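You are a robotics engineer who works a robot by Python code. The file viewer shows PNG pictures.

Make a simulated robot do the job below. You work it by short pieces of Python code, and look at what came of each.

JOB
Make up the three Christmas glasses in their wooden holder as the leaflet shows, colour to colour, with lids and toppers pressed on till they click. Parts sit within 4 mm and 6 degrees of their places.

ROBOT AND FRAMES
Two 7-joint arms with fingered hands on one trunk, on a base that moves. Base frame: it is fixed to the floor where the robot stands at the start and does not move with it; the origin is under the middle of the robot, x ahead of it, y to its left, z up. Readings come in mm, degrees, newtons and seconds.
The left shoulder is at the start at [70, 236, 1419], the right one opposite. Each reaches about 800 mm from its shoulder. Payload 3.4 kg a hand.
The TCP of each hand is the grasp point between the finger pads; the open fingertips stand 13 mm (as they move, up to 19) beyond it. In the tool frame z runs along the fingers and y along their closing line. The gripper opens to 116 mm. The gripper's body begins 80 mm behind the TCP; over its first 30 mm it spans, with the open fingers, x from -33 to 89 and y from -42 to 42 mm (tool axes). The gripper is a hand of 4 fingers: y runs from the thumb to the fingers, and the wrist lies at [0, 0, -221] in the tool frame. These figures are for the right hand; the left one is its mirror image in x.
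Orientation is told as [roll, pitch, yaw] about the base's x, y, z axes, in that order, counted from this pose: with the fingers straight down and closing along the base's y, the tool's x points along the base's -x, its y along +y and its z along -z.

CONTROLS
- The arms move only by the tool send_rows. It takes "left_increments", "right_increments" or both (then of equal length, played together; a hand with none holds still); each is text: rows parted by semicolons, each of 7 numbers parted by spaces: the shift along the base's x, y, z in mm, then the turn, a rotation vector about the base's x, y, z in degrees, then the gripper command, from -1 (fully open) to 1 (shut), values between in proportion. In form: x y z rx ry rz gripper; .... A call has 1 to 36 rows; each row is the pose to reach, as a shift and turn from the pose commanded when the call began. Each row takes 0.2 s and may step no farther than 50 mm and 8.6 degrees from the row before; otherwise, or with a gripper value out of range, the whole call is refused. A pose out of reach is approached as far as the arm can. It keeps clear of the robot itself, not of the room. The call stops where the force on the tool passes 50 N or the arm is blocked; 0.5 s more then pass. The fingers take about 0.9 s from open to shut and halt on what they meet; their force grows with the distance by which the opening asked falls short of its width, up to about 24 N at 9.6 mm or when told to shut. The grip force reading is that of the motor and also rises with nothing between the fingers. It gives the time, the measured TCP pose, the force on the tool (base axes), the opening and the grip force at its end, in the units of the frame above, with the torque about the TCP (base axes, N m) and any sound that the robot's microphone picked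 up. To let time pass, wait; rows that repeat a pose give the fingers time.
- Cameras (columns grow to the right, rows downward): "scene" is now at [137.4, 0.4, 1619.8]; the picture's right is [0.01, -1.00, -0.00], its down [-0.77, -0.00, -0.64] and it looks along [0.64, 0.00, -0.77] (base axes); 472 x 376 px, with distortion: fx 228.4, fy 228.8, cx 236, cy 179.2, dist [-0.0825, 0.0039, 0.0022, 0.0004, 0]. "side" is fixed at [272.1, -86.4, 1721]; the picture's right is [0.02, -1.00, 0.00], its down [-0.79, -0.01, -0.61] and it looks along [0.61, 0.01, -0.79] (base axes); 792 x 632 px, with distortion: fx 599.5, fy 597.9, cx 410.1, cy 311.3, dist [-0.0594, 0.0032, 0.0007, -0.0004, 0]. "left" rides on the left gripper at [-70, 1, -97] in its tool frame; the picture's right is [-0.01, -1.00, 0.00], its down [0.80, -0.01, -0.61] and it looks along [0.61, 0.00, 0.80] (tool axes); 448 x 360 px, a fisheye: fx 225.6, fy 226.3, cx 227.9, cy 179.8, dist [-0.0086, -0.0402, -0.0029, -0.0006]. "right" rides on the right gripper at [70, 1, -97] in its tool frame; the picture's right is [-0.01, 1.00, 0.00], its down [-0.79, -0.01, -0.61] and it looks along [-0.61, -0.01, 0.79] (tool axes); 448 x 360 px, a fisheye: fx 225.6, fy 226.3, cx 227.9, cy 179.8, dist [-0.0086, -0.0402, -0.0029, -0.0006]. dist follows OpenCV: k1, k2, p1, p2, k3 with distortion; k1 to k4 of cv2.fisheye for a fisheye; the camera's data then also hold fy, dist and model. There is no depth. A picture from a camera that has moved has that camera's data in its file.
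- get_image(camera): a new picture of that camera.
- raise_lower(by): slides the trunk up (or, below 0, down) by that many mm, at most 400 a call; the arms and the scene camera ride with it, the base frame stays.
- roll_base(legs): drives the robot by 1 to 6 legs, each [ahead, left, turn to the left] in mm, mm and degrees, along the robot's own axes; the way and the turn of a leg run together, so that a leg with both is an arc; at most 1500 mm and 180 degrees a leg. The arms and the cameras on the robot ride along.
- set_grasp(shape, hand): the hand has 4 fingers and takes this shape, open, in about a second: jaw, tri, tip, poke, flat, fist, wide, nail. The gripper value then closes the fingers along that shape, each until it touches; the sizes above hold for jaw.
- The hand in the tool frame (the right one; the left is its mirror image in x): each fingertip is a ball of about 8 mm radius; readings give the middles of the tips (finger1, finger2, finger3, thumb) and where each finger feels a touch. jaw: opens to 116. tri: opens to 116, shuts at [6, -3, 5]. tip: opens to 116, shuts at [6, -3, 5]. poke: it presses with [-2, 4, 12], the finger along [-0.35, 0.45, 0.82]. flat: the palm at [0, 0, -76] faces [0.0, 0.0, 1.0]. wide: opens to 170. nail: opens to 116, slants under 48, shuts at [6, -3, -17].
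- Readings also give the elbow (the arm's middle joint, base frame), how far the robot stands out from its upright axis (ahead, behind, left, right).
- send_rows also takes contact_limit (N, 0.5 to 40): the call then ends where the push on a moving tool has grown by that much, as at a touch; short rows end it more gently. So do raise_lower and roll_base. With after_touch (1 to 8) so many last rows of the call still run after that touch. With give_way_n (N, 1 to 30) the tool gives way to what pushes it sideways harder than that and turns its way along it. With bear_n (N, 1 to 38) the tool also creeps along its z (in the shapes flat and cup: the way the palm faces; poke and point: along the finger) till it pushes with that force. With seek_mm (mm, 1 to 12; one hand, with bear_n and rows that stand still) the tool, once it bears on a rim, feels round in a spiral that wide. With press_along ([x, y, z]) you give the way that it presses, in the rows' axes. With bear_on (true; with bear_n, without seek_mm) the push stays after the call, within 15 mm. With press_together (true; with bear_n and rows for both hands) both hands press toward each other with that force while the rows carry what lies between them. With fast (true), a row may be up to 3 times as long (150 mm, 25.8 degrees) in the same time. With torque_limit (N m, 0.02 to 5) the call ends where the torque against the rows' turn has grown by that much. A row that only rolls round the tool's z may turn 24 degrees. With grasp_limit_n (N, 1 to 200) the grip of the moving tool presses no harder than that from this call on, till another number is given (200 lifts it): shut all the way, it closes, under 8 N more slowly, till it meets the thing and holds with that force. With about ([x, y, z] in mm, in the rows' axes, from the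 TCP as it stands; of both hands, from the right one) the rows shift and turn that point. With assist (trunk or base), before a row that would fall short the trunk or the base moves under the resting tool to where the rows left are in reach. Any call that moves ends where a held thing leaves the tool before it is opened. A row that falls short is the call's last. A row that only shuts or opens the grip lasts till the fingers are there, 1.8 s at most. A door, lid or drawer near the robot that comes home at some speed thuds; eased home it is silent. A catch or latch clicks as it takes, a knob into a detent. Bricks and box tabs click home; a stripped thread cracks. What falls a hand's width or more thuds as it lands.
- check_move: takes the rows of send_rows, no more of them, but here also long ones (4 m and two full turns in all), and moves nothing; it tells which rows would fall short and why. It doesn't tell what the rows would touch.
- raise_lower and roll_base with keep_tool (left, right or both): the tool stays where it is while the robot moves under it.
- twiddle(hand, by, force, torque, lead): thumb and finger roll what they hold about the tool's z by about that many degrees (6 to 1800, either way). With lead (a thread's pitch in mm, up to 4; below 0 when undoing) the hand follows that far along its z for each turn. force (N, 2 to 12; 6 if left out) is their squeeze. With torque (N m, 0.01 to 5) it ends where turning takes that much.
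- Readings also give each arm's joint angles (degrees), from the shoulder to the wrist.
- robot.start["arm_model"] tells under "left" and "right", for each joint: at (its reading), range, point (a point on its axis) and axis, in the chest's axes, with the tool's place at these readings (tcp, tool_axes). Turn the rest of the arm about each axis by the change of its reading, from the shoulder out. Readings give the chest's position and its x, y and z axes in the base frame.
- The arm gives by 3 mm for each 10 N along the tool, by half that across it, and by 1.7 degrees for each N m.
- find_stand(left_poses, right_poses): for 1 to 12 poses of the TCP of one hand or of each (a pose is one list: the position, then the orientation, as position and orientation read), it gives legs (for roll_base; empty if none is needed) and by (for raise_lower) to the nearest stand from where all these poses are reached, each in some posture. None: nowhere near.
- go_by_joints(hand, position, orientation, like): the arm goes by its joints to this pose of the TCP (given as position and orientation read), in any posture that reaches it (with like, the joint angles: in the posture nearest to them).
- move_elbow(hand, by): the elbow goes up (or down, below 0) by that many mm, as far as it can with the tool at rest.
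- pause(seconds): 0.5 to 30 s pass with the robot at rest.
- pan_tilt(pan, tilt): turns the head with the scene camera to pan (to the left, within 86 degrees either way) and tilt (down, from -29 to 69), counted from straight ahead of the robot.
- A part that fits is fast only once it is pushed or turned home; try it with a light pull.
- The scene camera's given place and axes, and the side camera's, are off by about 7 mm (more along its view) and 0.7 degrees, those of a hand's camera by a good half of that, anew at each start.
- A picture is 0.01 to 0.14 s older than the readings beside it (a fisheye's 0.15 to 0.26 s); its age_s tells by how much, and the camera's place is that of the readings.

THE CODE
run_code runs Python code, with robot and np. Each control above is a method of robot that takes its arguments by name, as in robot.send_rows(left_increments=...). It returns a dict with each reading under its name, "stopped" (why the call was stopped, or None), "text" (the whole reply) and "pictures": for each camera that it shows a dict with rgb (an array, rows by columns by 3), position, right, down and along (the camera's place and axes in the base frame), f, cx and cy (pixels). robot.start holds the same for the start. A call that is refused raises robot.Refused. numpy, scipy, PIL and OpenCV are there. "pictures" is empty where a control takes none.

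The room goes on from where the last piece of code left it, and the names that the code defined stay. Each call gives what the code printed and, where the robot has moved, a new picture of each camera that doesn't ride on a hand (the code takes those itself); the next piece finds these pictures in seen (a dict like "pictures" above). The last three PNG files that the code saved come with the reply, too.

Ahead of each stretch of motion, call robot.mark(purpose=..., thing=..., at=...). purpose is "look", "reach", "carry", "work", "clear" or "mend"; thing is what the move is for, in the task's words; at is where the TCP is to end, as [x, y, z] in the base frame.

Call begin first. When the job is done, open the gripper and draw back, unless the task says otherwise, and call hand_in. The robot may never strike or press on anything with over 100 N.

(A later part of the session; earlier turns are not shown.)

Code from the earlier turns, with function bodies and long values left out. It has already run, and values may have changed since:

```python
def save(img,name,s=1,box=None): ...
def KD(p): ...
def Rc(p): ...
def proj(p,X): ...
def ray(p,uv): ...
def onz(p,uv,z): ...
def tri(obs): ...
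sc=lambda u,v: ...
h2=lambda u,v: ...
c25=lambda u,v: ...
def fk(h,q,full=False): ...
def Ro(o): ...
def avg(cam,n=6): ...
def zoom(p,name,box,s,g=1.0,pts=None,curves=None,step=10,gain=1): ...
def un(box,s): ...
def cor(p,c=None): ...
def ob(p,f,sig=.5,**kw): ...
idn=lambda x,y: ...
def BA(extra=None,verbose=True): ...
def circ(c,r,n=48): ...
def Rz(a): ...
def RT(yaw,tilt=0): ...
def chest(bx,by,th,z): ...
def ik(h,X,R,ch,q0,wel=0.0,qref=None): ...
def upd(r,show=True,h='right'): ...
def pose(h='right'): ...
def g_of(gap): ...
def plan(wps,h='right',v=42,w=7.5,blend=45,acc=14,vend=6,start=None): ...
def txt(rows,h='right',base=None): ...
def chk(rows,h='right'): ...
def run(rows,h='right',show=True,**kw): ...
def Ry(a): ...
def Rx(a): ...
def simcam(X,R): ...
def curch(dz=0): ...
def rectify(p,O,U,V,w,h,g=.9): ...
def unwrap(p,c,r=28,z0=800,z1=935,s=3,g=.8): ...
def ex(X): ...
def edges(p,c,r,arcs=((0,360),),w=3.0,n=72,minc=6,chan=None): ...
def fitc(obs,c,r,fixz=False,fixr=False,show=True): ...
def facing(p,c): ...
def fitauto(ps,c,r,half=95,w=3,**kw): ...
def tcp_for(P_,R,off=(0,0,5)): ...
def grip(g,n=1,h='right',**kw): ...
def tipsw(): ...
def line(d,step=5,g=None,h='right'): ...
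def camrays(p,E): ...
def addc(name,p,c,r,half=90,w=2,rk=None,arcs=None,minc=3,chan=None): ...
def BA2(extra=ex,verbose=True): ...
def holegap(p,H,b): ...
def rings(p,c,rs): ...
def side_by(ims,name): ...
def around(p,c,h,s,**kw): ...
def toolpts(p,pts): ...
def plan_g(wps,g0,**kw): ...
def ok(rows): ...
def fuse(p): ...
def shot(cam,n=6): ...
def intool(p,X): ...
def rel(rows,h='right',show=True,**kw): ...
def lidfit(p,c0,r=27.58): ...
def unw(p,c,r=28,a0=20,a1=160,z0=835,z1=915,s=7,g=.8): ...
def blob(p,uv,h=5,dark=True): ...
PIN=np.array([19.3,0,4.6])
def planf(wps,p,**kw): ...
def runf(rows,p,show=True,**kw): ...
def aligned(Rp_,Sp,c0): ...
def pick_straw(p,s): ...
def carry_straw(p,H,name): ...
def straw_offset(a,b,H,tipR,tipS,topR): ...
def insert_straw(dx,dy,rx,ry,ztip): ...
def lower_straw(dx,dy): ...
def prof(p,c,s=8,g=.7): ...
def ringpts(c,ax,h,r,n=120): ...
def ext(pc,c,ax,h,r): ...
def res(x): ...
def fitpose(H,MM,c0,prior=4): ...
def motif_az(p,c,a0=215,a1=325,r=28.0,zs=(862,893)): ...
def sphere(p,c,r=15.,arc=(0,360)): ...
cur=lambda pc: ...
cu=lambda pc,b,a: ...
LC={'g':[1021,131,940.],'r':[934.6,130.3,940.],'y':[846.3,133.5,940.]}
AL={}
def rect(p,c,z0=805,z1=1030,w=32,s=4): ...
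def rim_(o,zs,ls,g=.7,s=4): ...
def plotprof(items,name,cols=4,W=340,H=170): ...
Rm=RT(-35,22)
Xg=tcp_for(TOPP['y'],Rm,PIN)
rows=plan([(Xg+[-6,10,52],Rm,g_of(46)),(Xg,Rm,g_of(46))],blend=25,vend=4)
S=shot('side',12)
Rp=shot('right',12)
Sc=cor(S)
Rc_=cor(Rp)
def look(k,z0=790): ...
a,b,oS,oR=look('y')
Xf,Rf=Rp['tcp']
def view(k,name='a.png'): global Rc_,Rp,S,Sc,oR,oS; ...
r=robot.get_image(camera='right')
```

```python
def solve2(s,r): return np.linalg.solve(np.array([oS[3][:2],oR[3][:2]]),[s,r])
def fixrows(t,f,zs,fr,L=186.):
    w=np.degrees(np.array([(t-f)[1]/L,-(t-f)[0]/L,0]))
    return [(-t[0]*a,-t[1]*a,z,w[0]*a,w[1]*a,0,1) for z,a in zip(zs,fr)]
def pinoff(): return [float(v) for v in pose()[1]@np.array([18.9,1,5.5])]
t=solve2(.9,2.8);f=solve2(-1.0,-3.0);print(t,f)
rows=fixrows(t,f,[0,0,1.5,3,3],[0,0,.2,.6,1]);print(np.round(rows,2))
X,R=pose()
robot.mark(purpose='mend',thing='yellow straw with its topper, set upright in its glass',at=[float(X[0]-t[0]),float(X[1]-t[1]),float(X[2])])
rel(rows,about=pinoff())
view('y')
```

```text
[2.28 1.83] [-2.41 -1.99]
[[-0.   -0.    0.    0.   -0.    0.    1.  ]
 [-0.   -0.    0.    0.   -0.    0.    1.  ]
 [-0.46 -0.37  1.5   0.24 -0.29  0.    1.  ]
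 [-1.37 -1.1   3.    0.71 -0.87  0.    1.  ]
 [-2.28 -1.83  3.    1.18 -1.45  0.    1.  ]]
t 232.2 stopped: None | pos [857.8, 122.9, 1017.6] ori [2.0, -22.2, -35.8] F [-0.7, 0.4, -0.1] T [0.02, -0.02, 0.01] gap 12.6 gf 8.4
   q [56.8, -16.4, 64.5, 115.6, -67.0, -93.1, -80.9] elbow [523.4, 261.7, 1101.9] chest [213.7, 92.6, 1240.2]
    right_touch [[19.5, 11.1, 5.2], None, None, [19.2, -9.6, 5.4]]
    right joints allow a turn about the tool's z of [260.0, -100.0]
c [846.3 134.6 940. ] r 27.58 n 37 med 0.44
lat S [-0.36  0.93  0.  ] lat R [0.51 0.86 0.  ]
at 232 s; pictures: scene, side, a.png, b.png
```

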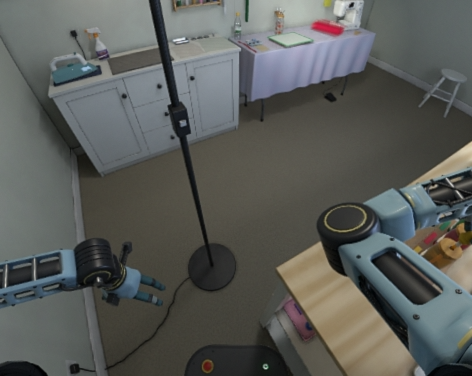

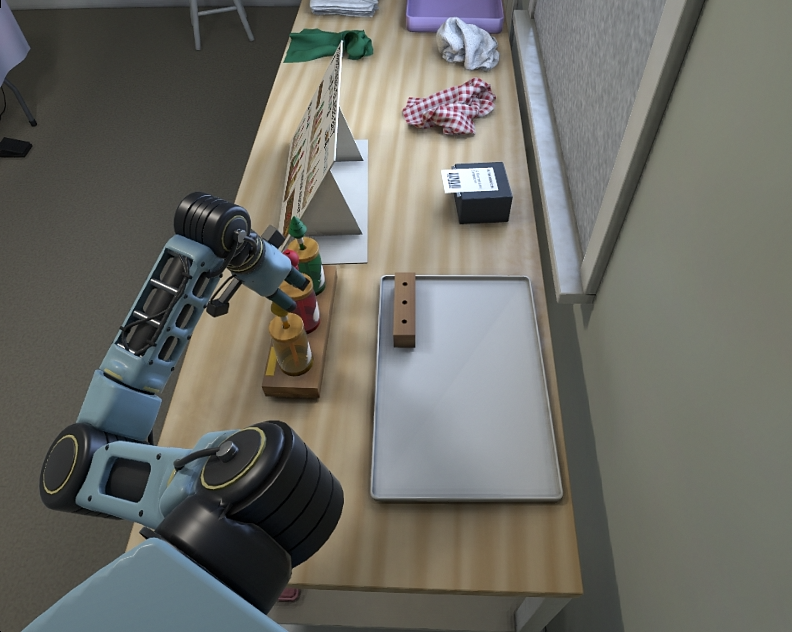

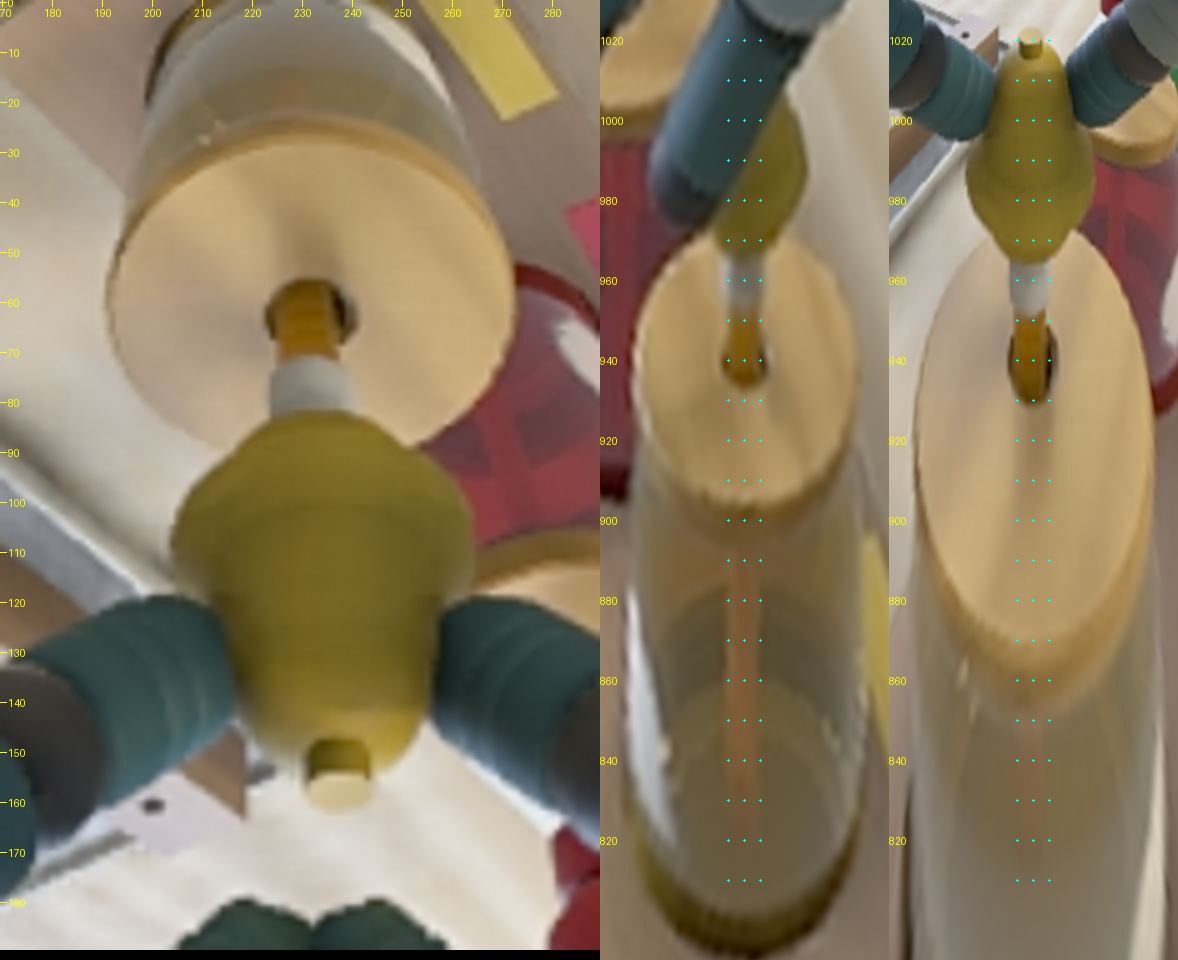

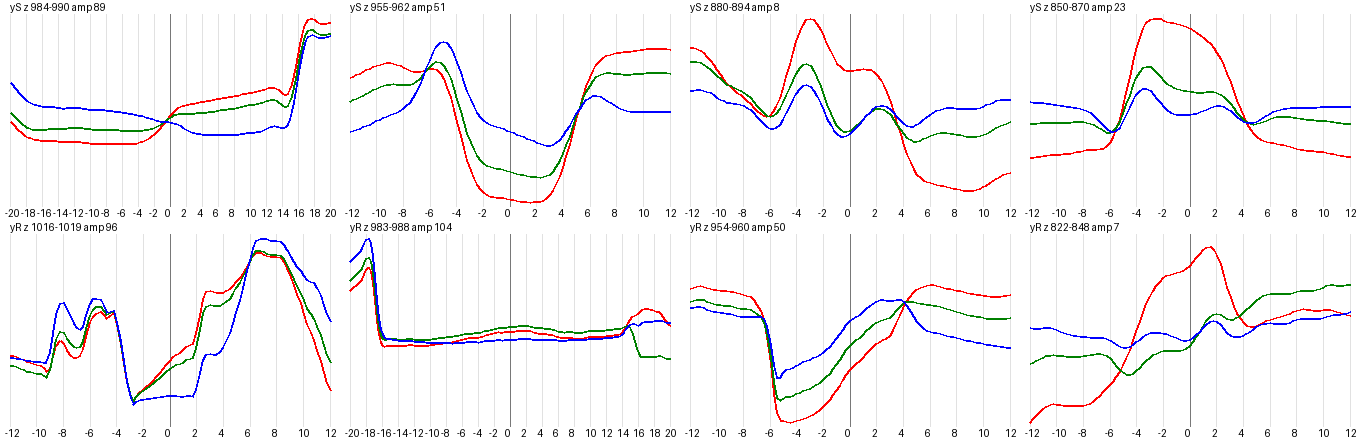

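```python
rel([(.1,.5,-2,1),(.1,.5,-3.5,1)])
X,R=pose()
robot.mark(purpose='clear',thing='yellow bell topper',at=[float(X[0]),float(X[1]),float(X[2])])
grip(g_of(46))
view('y')
```

```text
t 232.9 stopped: None | pos [857.6, 123.3, 1014.0] ori [2.0, -22.2, -35.8] F [0.4, -0.7, -0.3] T [0.01, 0.02, 0.03] gap 12.6 gf 8.8
   q [56.6, -16.6, 64.7, 115.6, -66.7, -92.8, -80.7] elbow [522.0, 263.7, 1102.9] chest [213.7, 92.6, 1240.2]
    right_touch [[18.5, 11.7, 4.7], None, None, [18.3, -9.1, 5.9]]
    right joints allow a turn about the tool's z of [260.0, -110.0]
t 234.1 stopped: None | pos [857.5, 123.2, 1013.8] ori [2.0, -22.2, -35.8] F [1.0, 0.5, 0.2] T [0.01, -0.01, -0.02] gap 46.3 gf 0.0
   q [56.5, -16.6, 64.7, 115.6, -66.7, -92.8, -80.7] elbow [520.3, 262.7, 1104.3] chest [213.6, 92.7, 1240.2]
    right_mean force [-0.03, -0.02, 0.52]
    right joints allow a turn about the tool's z of [260.0, -110.0]
c [846.2 134.5 940. ] r 27.58 n 36 med 0.35
lat S [-0.36  0.93  0.  ] lat R [0.51 0.86 0.  ]
at 234 s; pictures: scene, side, a.png, b.png
```

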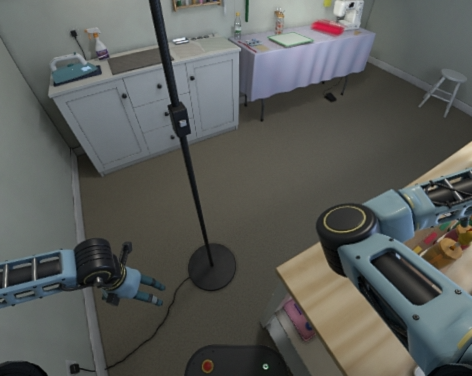

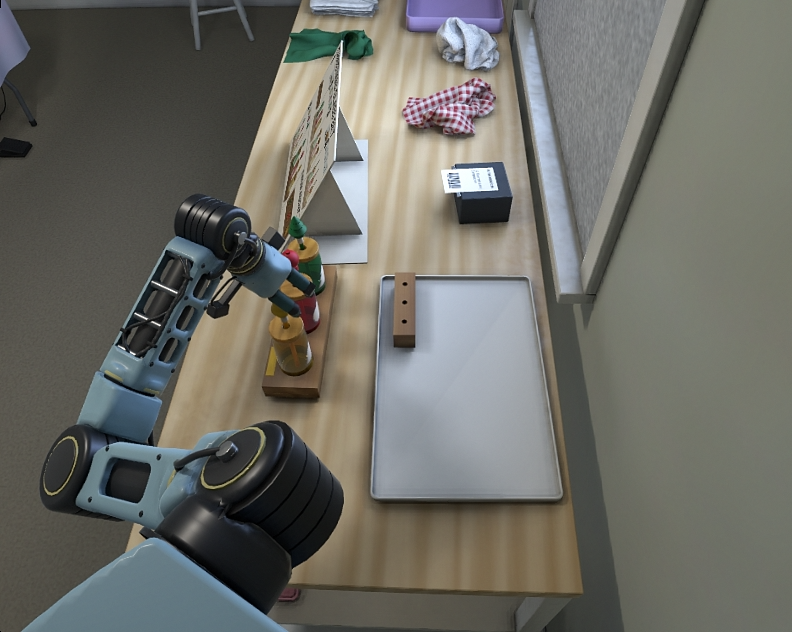

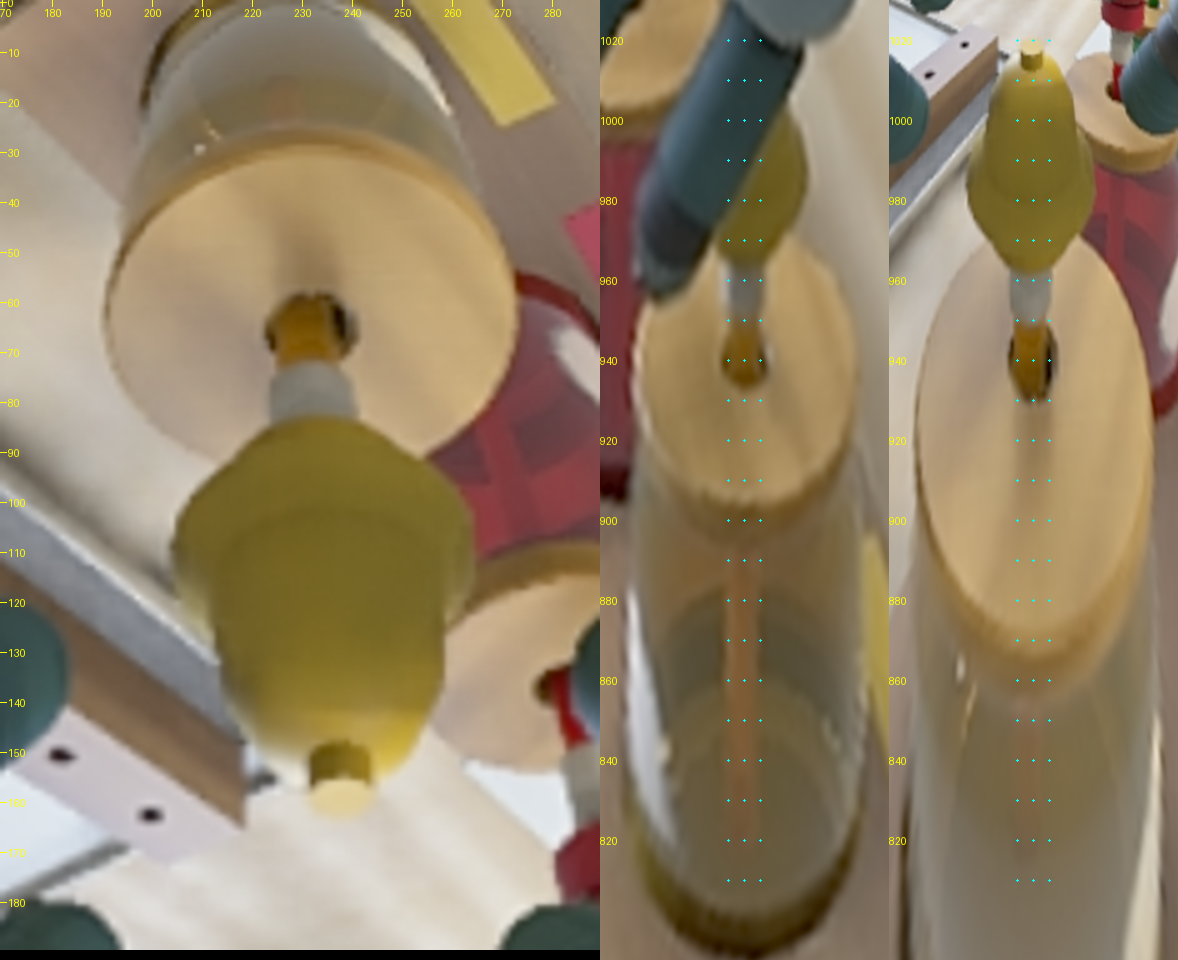

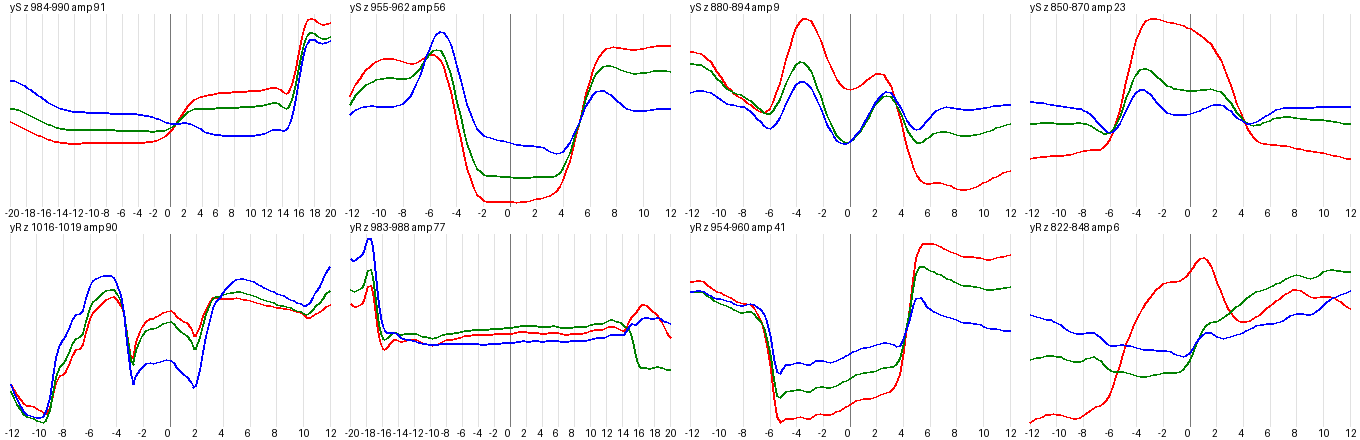

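```python
al=np.array([.819,-.574,0]);la=np.array([.574,.819,0])
P=np.array([934.5,130.1,1001.])+al*0.3-la*2.0
Xg=tcp_for(P,Rm,PIN);X,R=pose()
rows=plan([(X+[0,0,46],None,g_of(48)),(Xg+[0,0,47],Rm,g_of(52)),(Xg,Rm,g_of(52))],blend=16,vend=4,v=30)
for a in rows: print(a[0].round(0),round(a[2],2),end=' ')
if ok(rows):
    robot.mark(purpose='mend',thing='red straw with its topper, to be set upright in its glass',at=[float(v) for v in Xg])
    run(rows);view('r')
```

```text
[ 858.  123. 1026.] 0.2 [ 859.  123. 1051.] 0.18 [ 884.  122. 1060.] 0.15 [ 913.  121. 1060.] 0.13 [ 941.  119. 1057.] 0.11 [ 947.  119. 1036.] 0.1 [ 947.  119. 1020.] 0.1 [ 947.  119. 1012.] 0.1 8 every row is in reach
t 236.2 stopped: None | pos [947.8, 118.7, 1012.8] ori [0.1, -22.3, -34.9] F [-0.1, 0.5, -0.2] T [0.0, 0.01, 0.0] gap 51.6 gf 0.1
   q [61.8, -0.3, 67.1, 91.4, -65.7, -89.0, -75.4] elbow [596.4, 235.3, 1124.7] chest [213.6, 92.1, 1242.2]
    right joints allow a turn about the tool's z of [250.0, -130.0]
c [933.3 130.7 940. ] r 27.58 n 43 med 0.22
lat S [-0.31  0.95  0.  ] lat R [0.54 0.84 0.  ]
at 236 s; pictures: scene, side, a.png, b.png
```

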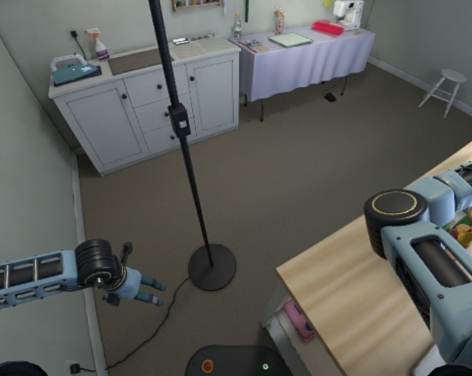

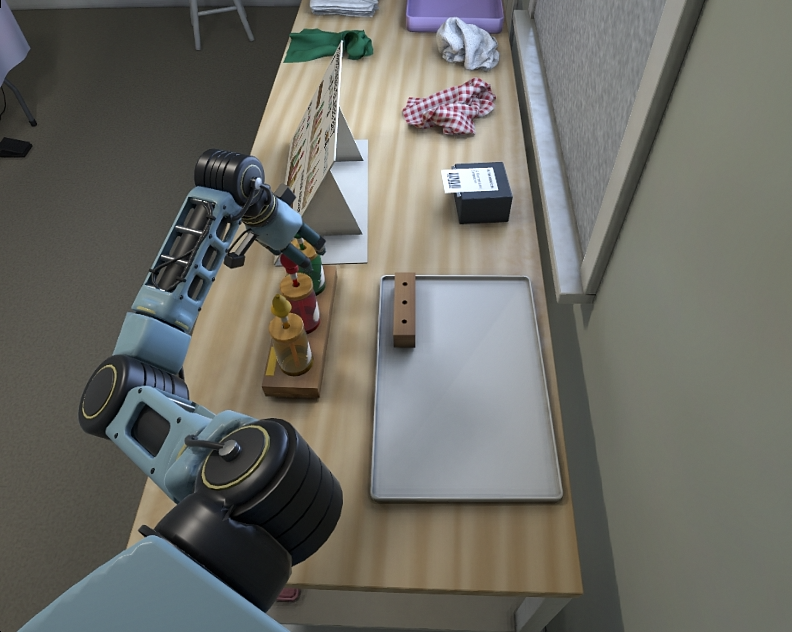

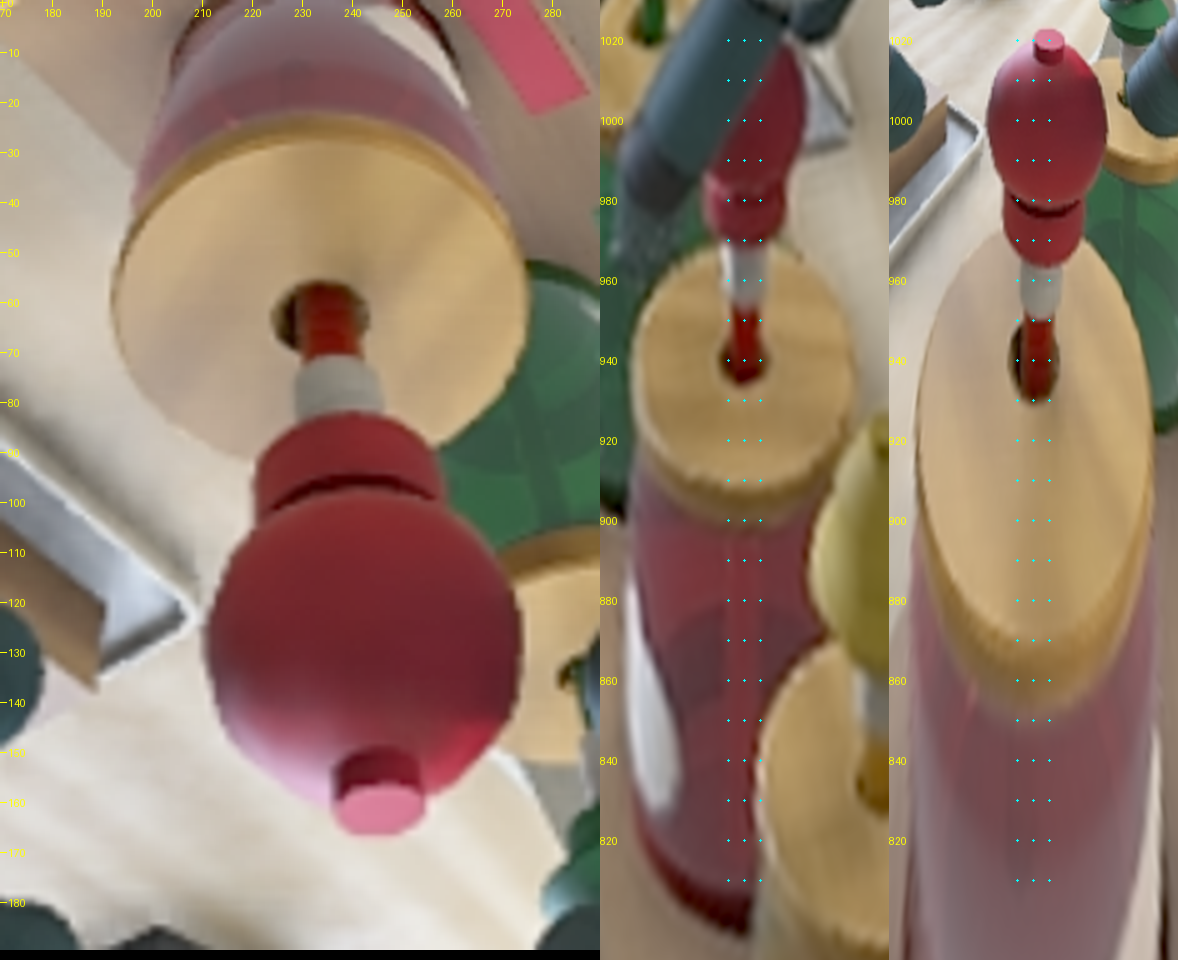

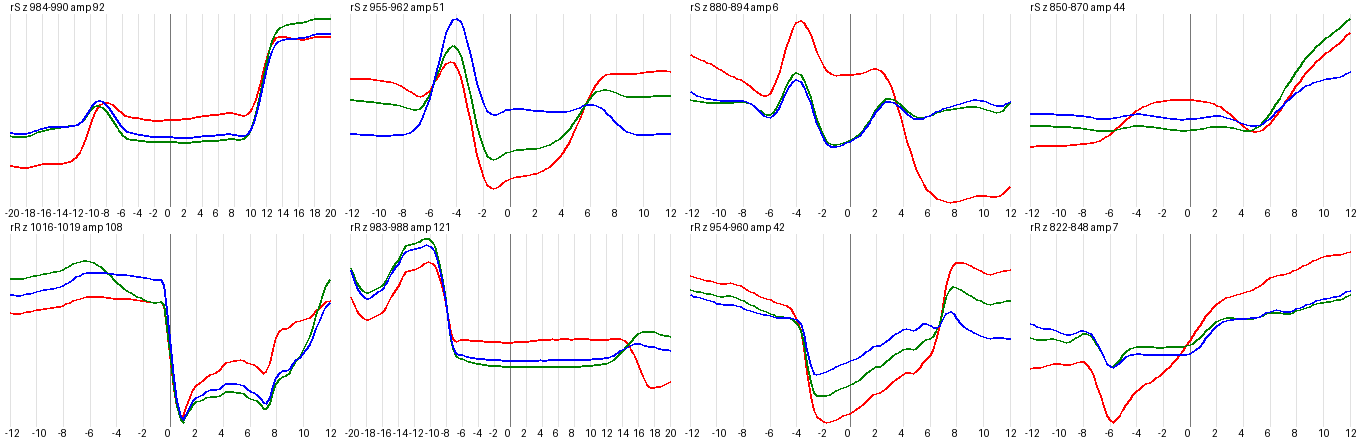

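```python
d=-1.4*np.array(Rc_['down']);print(d)
rel([(d[0],d[1],d[2],g_of(46)),(d[0],d[1],d[2],1),(d[0],d[1],d[2],1)],grasp_limit_n=10)
view('r')
```

```text
[-0.58  0.4  -1.21]
t 239.0 stopped: None | pos [946.5, 120.9, 1011.6] ori [0.1, -22.3, -34.9] F [-0.5, -0.4, 0.8] T [-0.02, -0.01, -0.02] gap 17.3 gf 10.0
   q [61.6, -0.7, 67.0, 91.7, -65.7, -89.0, -75.3] elbow [593.8, 235.9, 1126.1] chest [213.6, 92.1, 1242.2]
    right_mean force [-0.15, 0.2, 0.02]
    right_touch [[18.8, 15.4, 4.9], None, None, [18.7, -15.1, 5.1]]
    right joints allow a turn about the tool's z of [250.0, -130.0]
c [934.1 130.9 940. ] r 27.58 n 42 med 0.29
lat S [-0.31  0.95  0.  ] lat R [0.54 0.84 0.  ]
at 239 s; pictures: scene, side, a.png, b.png
```

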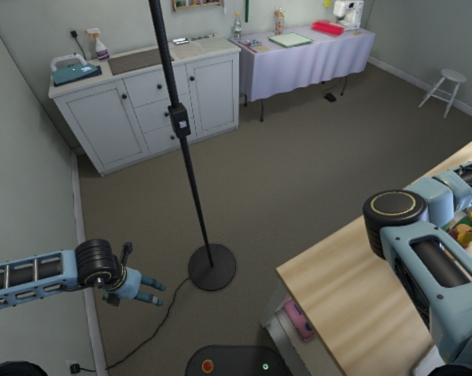

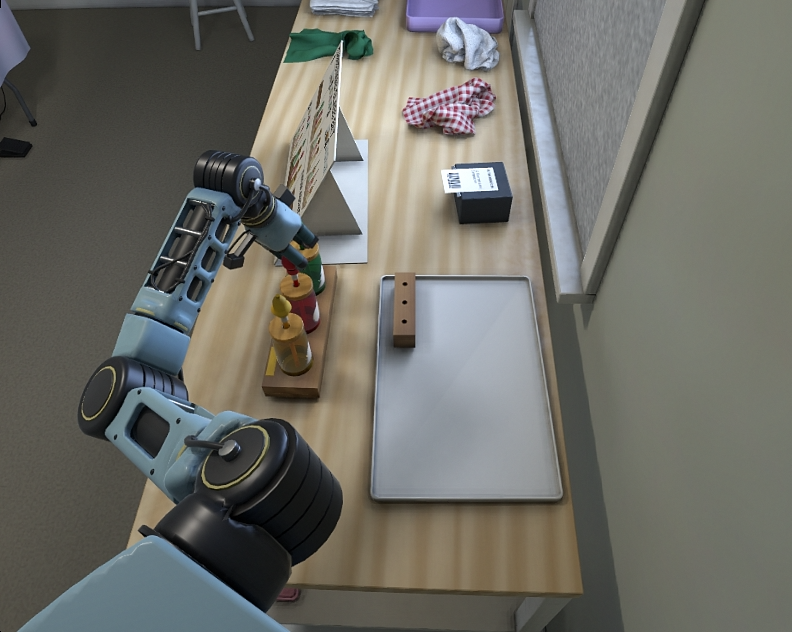

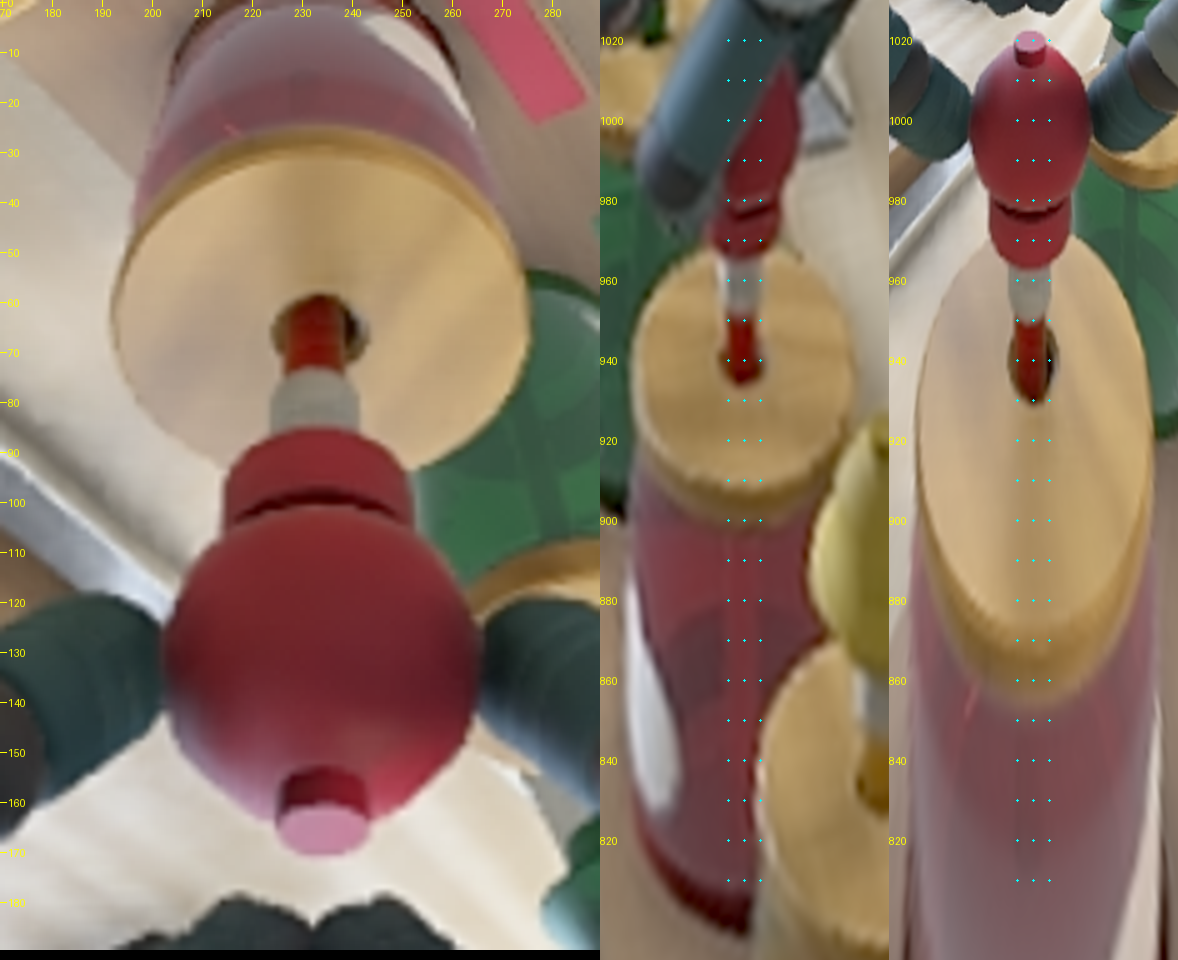

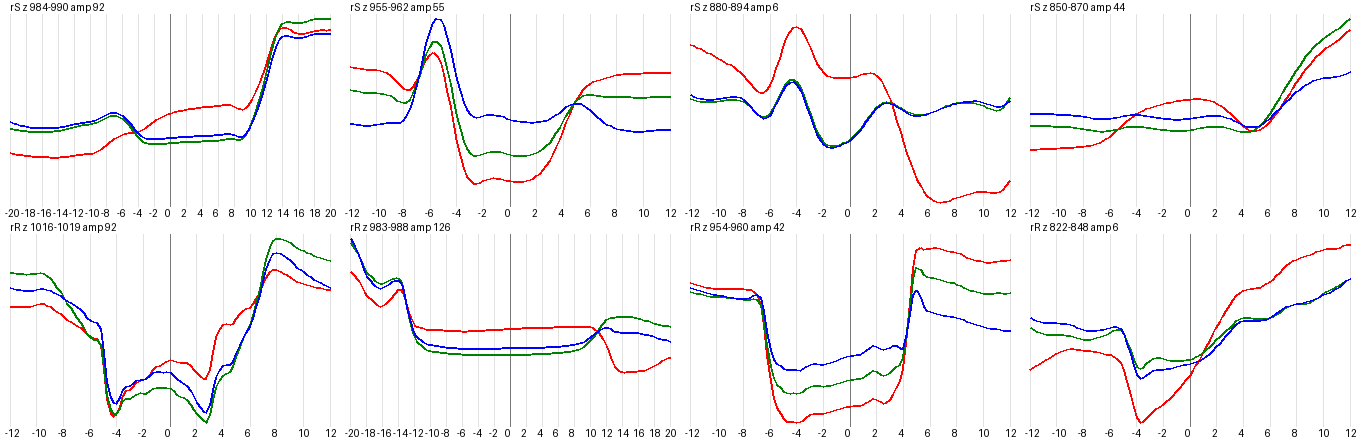

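```python
X,R=pose()
robot.mark(purpose='clear',thing='red ball topper',at=[float(X[0]),float(X[1]),float(X[2])])
grip(g_of(50))
view('r')
```

```text
t 240.2 stopped: None | pos [946.4, 120.8, 1011.7] ori [0.1, -22.3, -34.9] F [0.0, 0.7, 0.1] T [-0.04, 0.02, 0.0] gap 50.2 gf 0.0
   q [61.6, -0.7, 67.0, 91.7, -65.8, -89.1, -75.3] elbow [598.3, 235.8, 1122.8] chest [213.5, 92.1, 1242.2]
    right_mean force [-0.2, -0.21, -0.25]
    right joints allow a turn about the tool's z of [250.0, -130.0]
c [933.9 130.9 940. ] r 27.58 n 42 med 0.31
lat S [-0.31  0.95  0.  ] lat R [0.54 0.84 0.  ]
at 240 s; pictures: scene, side, a.png, b.png
```

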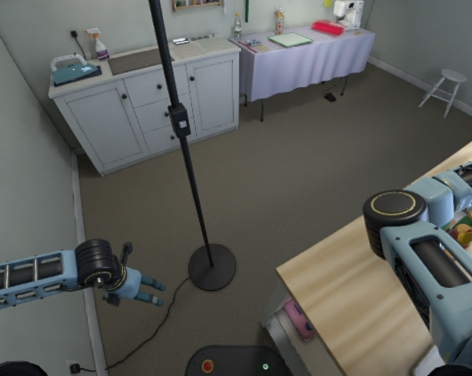

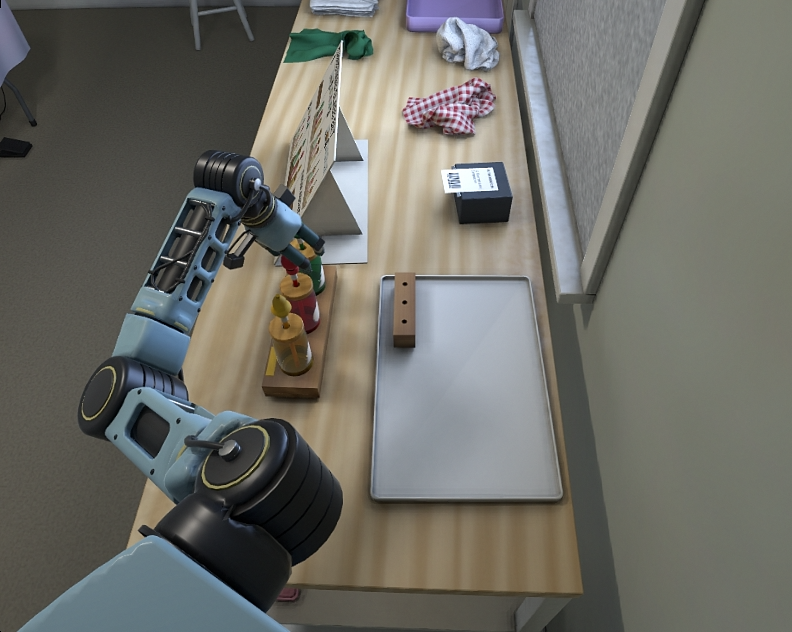

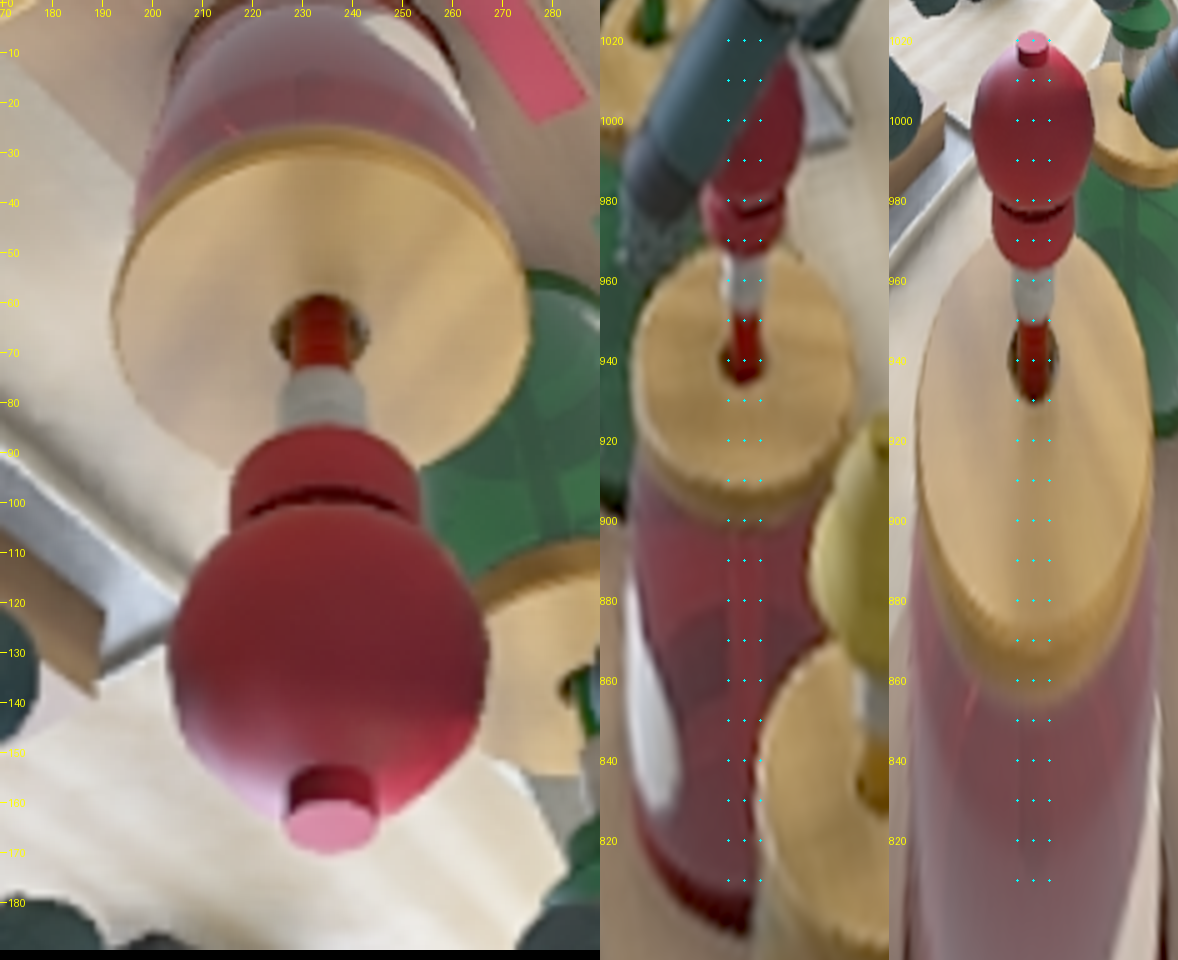

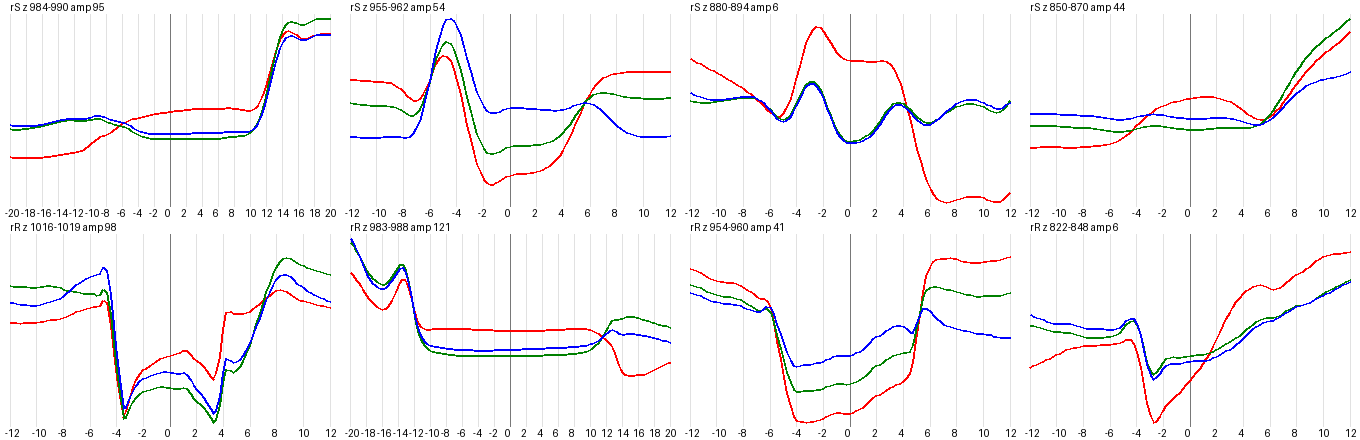

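```python
print('leaflet base corner',onz(Sc,(273.5,263.5),803).round(0),onz(Sc,(367.5,262.5),803).round(0))
for uv in [(273.5,263.5),(305,205),(335,162)]:
    d=ray(Sc,uv);o=np.array(Sc['position'])
    print(uv,[(x,(o+d*(x-o[0])/d[0]).round(0)) for x in (1075,1090,1105)])
Rg=RT(-30,22)
alg=Rz(-30)@np.array([1,0,0.]);lag=Rz(-30)@np.array([0,1,0.])
topg=np.array([1021.2-2.2,130+2.7,993.5])
P=topg-lag*1.3-alg*0.6
Xg=tcp_for(P,Rg,PIN)
for t_ in [[-19,30,5],[-19,-30,5],[-19,50,-35],[-33,42,-80]]: print(t_,(Xg+Rg@np.array(t_)).round(0))
zoom(Rp,'a.png',(0,0,448,360),2,g=.8,step=50)
```

```text
leaflet base corner [1106.  222.  803.] [1112.   28.  803.]
(273.5, 263.5) [(1075, array([1075.,  211.,  837.])), (1090, array([1090.,  216.,  820.])), (1105, array([1105.,  222.,  804.]))]
(305, 205) [(1075, array([1075.,  126.,  993.])), (1090, array([1090.,  129.,  980.])), (1105, array([1105.,  133.,  966.]))]
(335, 162) [(1075, array([1075.,   62., 1089.])), (1090, array([1090.,   65., 1078.])), (1105, array([1105.,   68., 1066.]))]
[-19, 30, 5] [1064.  140. 1007.]
[-19, -30, 5] [1034.   88. 1007.]
[-19, 50, -35] [1061.  165. 1045.]
[-33, 42, -80] [1053.  160. 1092.]
at 240 s; pictures: a.png
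```

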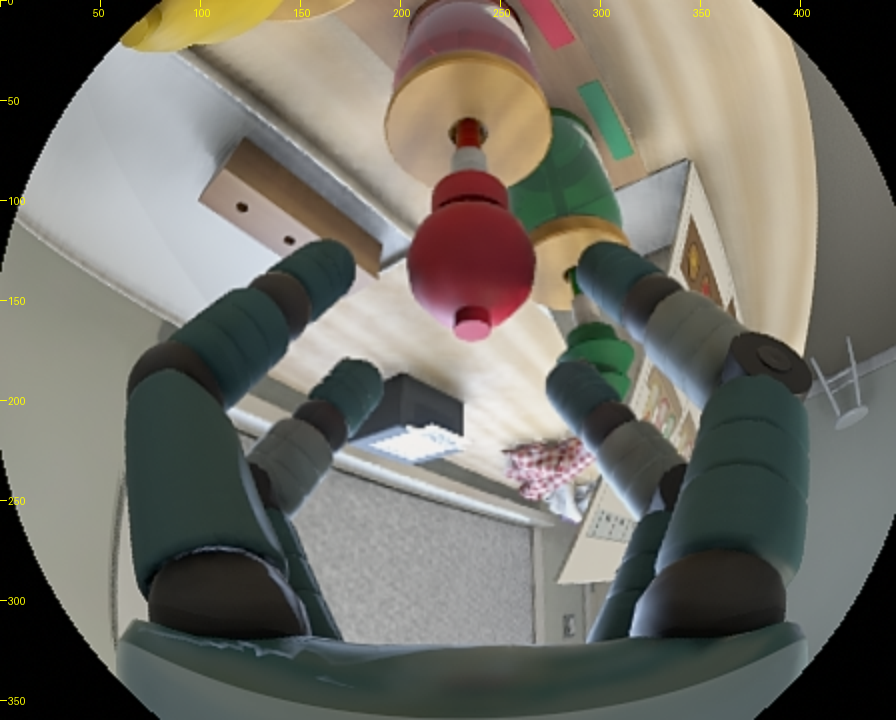

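```python
X,R=pose()
rows=plan([(X+[0,0,47],None,g_of(50)),(Xg+[0,0,55],Rg,g_of(48)),(Xg,Rg,g_of(48))],blend=16,vend=4,v=30)
for a in rows: print(a[0].round(0),round(a[2],2),end=' ')
if ok(rows):
    robot.mark(purpose='mend',thing='green straw with its topper, to be set upright in its glass',at=[float(v) for v in Xg])
    run(rows);view('g')
    Xf,Rf=Rp['tcp'];print('pinch',Xf+Rf@np.array([18.9,1,5.5]),proj(Rc_,tipsw()[[0,3]]))
```

```text
[ 946.  121. 1024.] 0.14 [ 948.  121. 1050.] 0.14 [ 973.  122. 1059.] 0.15 [1003.  123. 1060.] 0.16 [1030.  124. 1053.] 0.17 [1032.  124. 1029.] 0.17 [1032.  124. 1013.] 0.17 [1032.  124. 1005.] 0.17 8 every row is in reach
t 242.4 stopped: None | pos [1031.7, 122.6, 1003.8] ori [0.0, -21.7, -30.1] F [0.0, -0.3, -0.5] T [0.03, -0.02, 0.02] gap 48.4 gf 0.0
   q [67.8, 16.3, 68.0, 62.6, -64.5, -82.7, -70.6] elbow [660.9, 189.8, 1155.8] chest [214.5, 92.1, 1242.4]
    right joints allow a turn about the tool's z of [240.0, -150.0]
c [1020.7  132.6  940. ] r 27.58 n 33 med 0.19
lat S [-0.28  0.96  0.  ] lat R [0.46 0.89 0.  ]
pinch [1018.84  131.86  991.36] [[294.87 133.29]
 [166.69 135.19]]
at 242 s; pictures: scene, side, a.png, b.png
```

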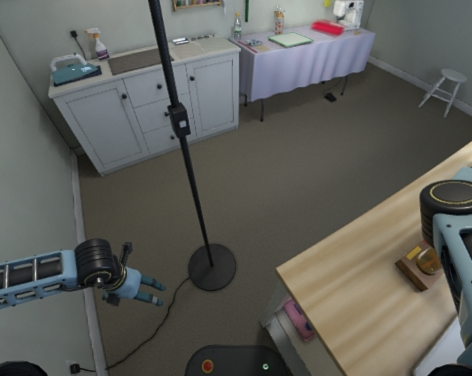

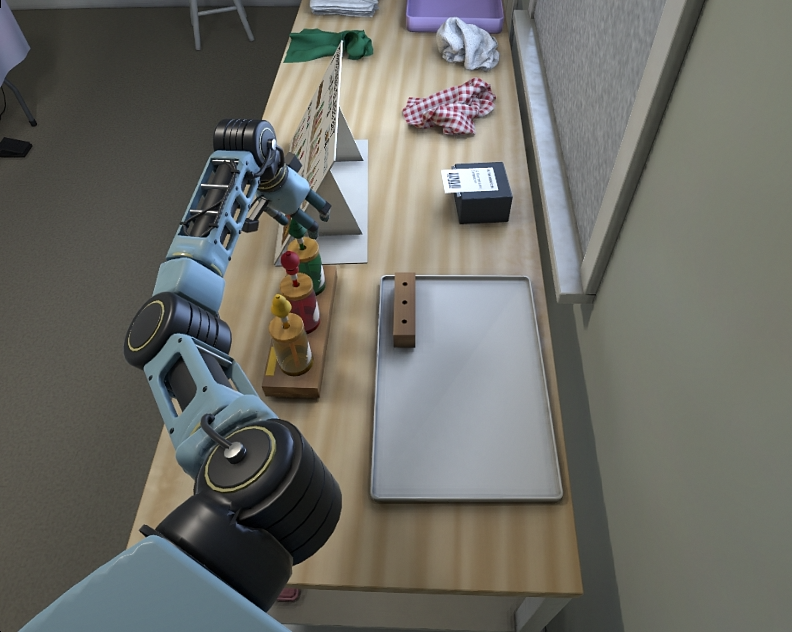

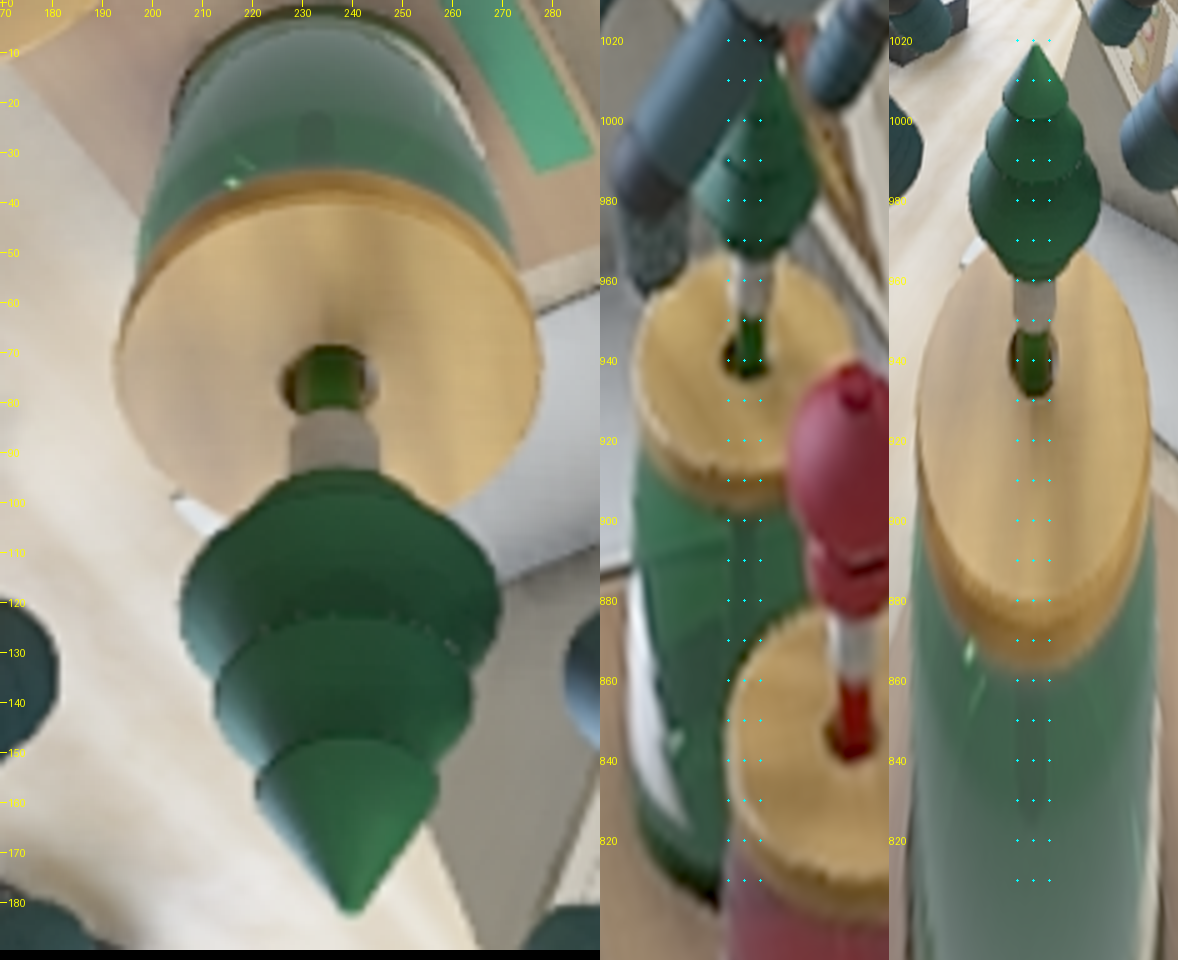

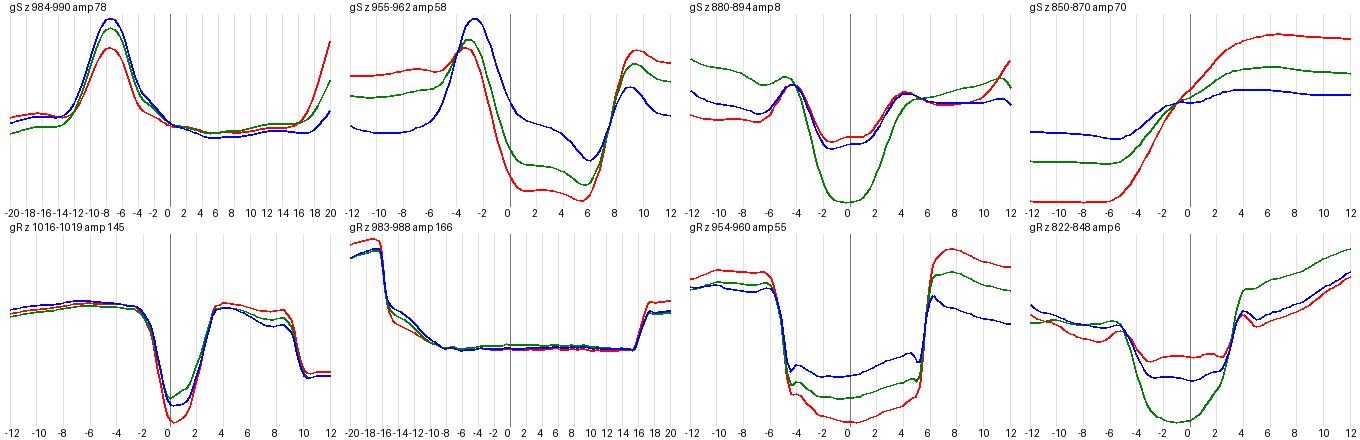

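```python
grip(1,n=3,grasp_limit_n=10)
view('g')
```

```text
t 244.4 stopped: None | pos [1031.9, 122.7, 1003.8] ori [0.0, -21.7, -30.1] F [-0.4, -0.4, 1.4] T [0.03, 0.01, -0.01] gap 14.9 gf 5.1
   q [67.9, 16.4, 68.0, 62.4, -64.5, -82.6, -70.6] elbow [658.2, 194.0, 1158.6] chest [214.2, 92.2, 1242.4]
    right_mean force [-0.06, -0.18, 0.45]
    right_touch [[20.0, 15.1, 9.4], None, None, [19.7, -14.3, 8.9]]
    right joints allow a turn about the tool's z of [240.0, -150.0]
c [1020.7  132.3  940. ] r 27.58 n 36 med 0.26
lat S [-0.28  0.96  0.  ] lat R [0.47 0.88 0.  ]
at 244 s; pictures: scene, side, a.png, b.png
```

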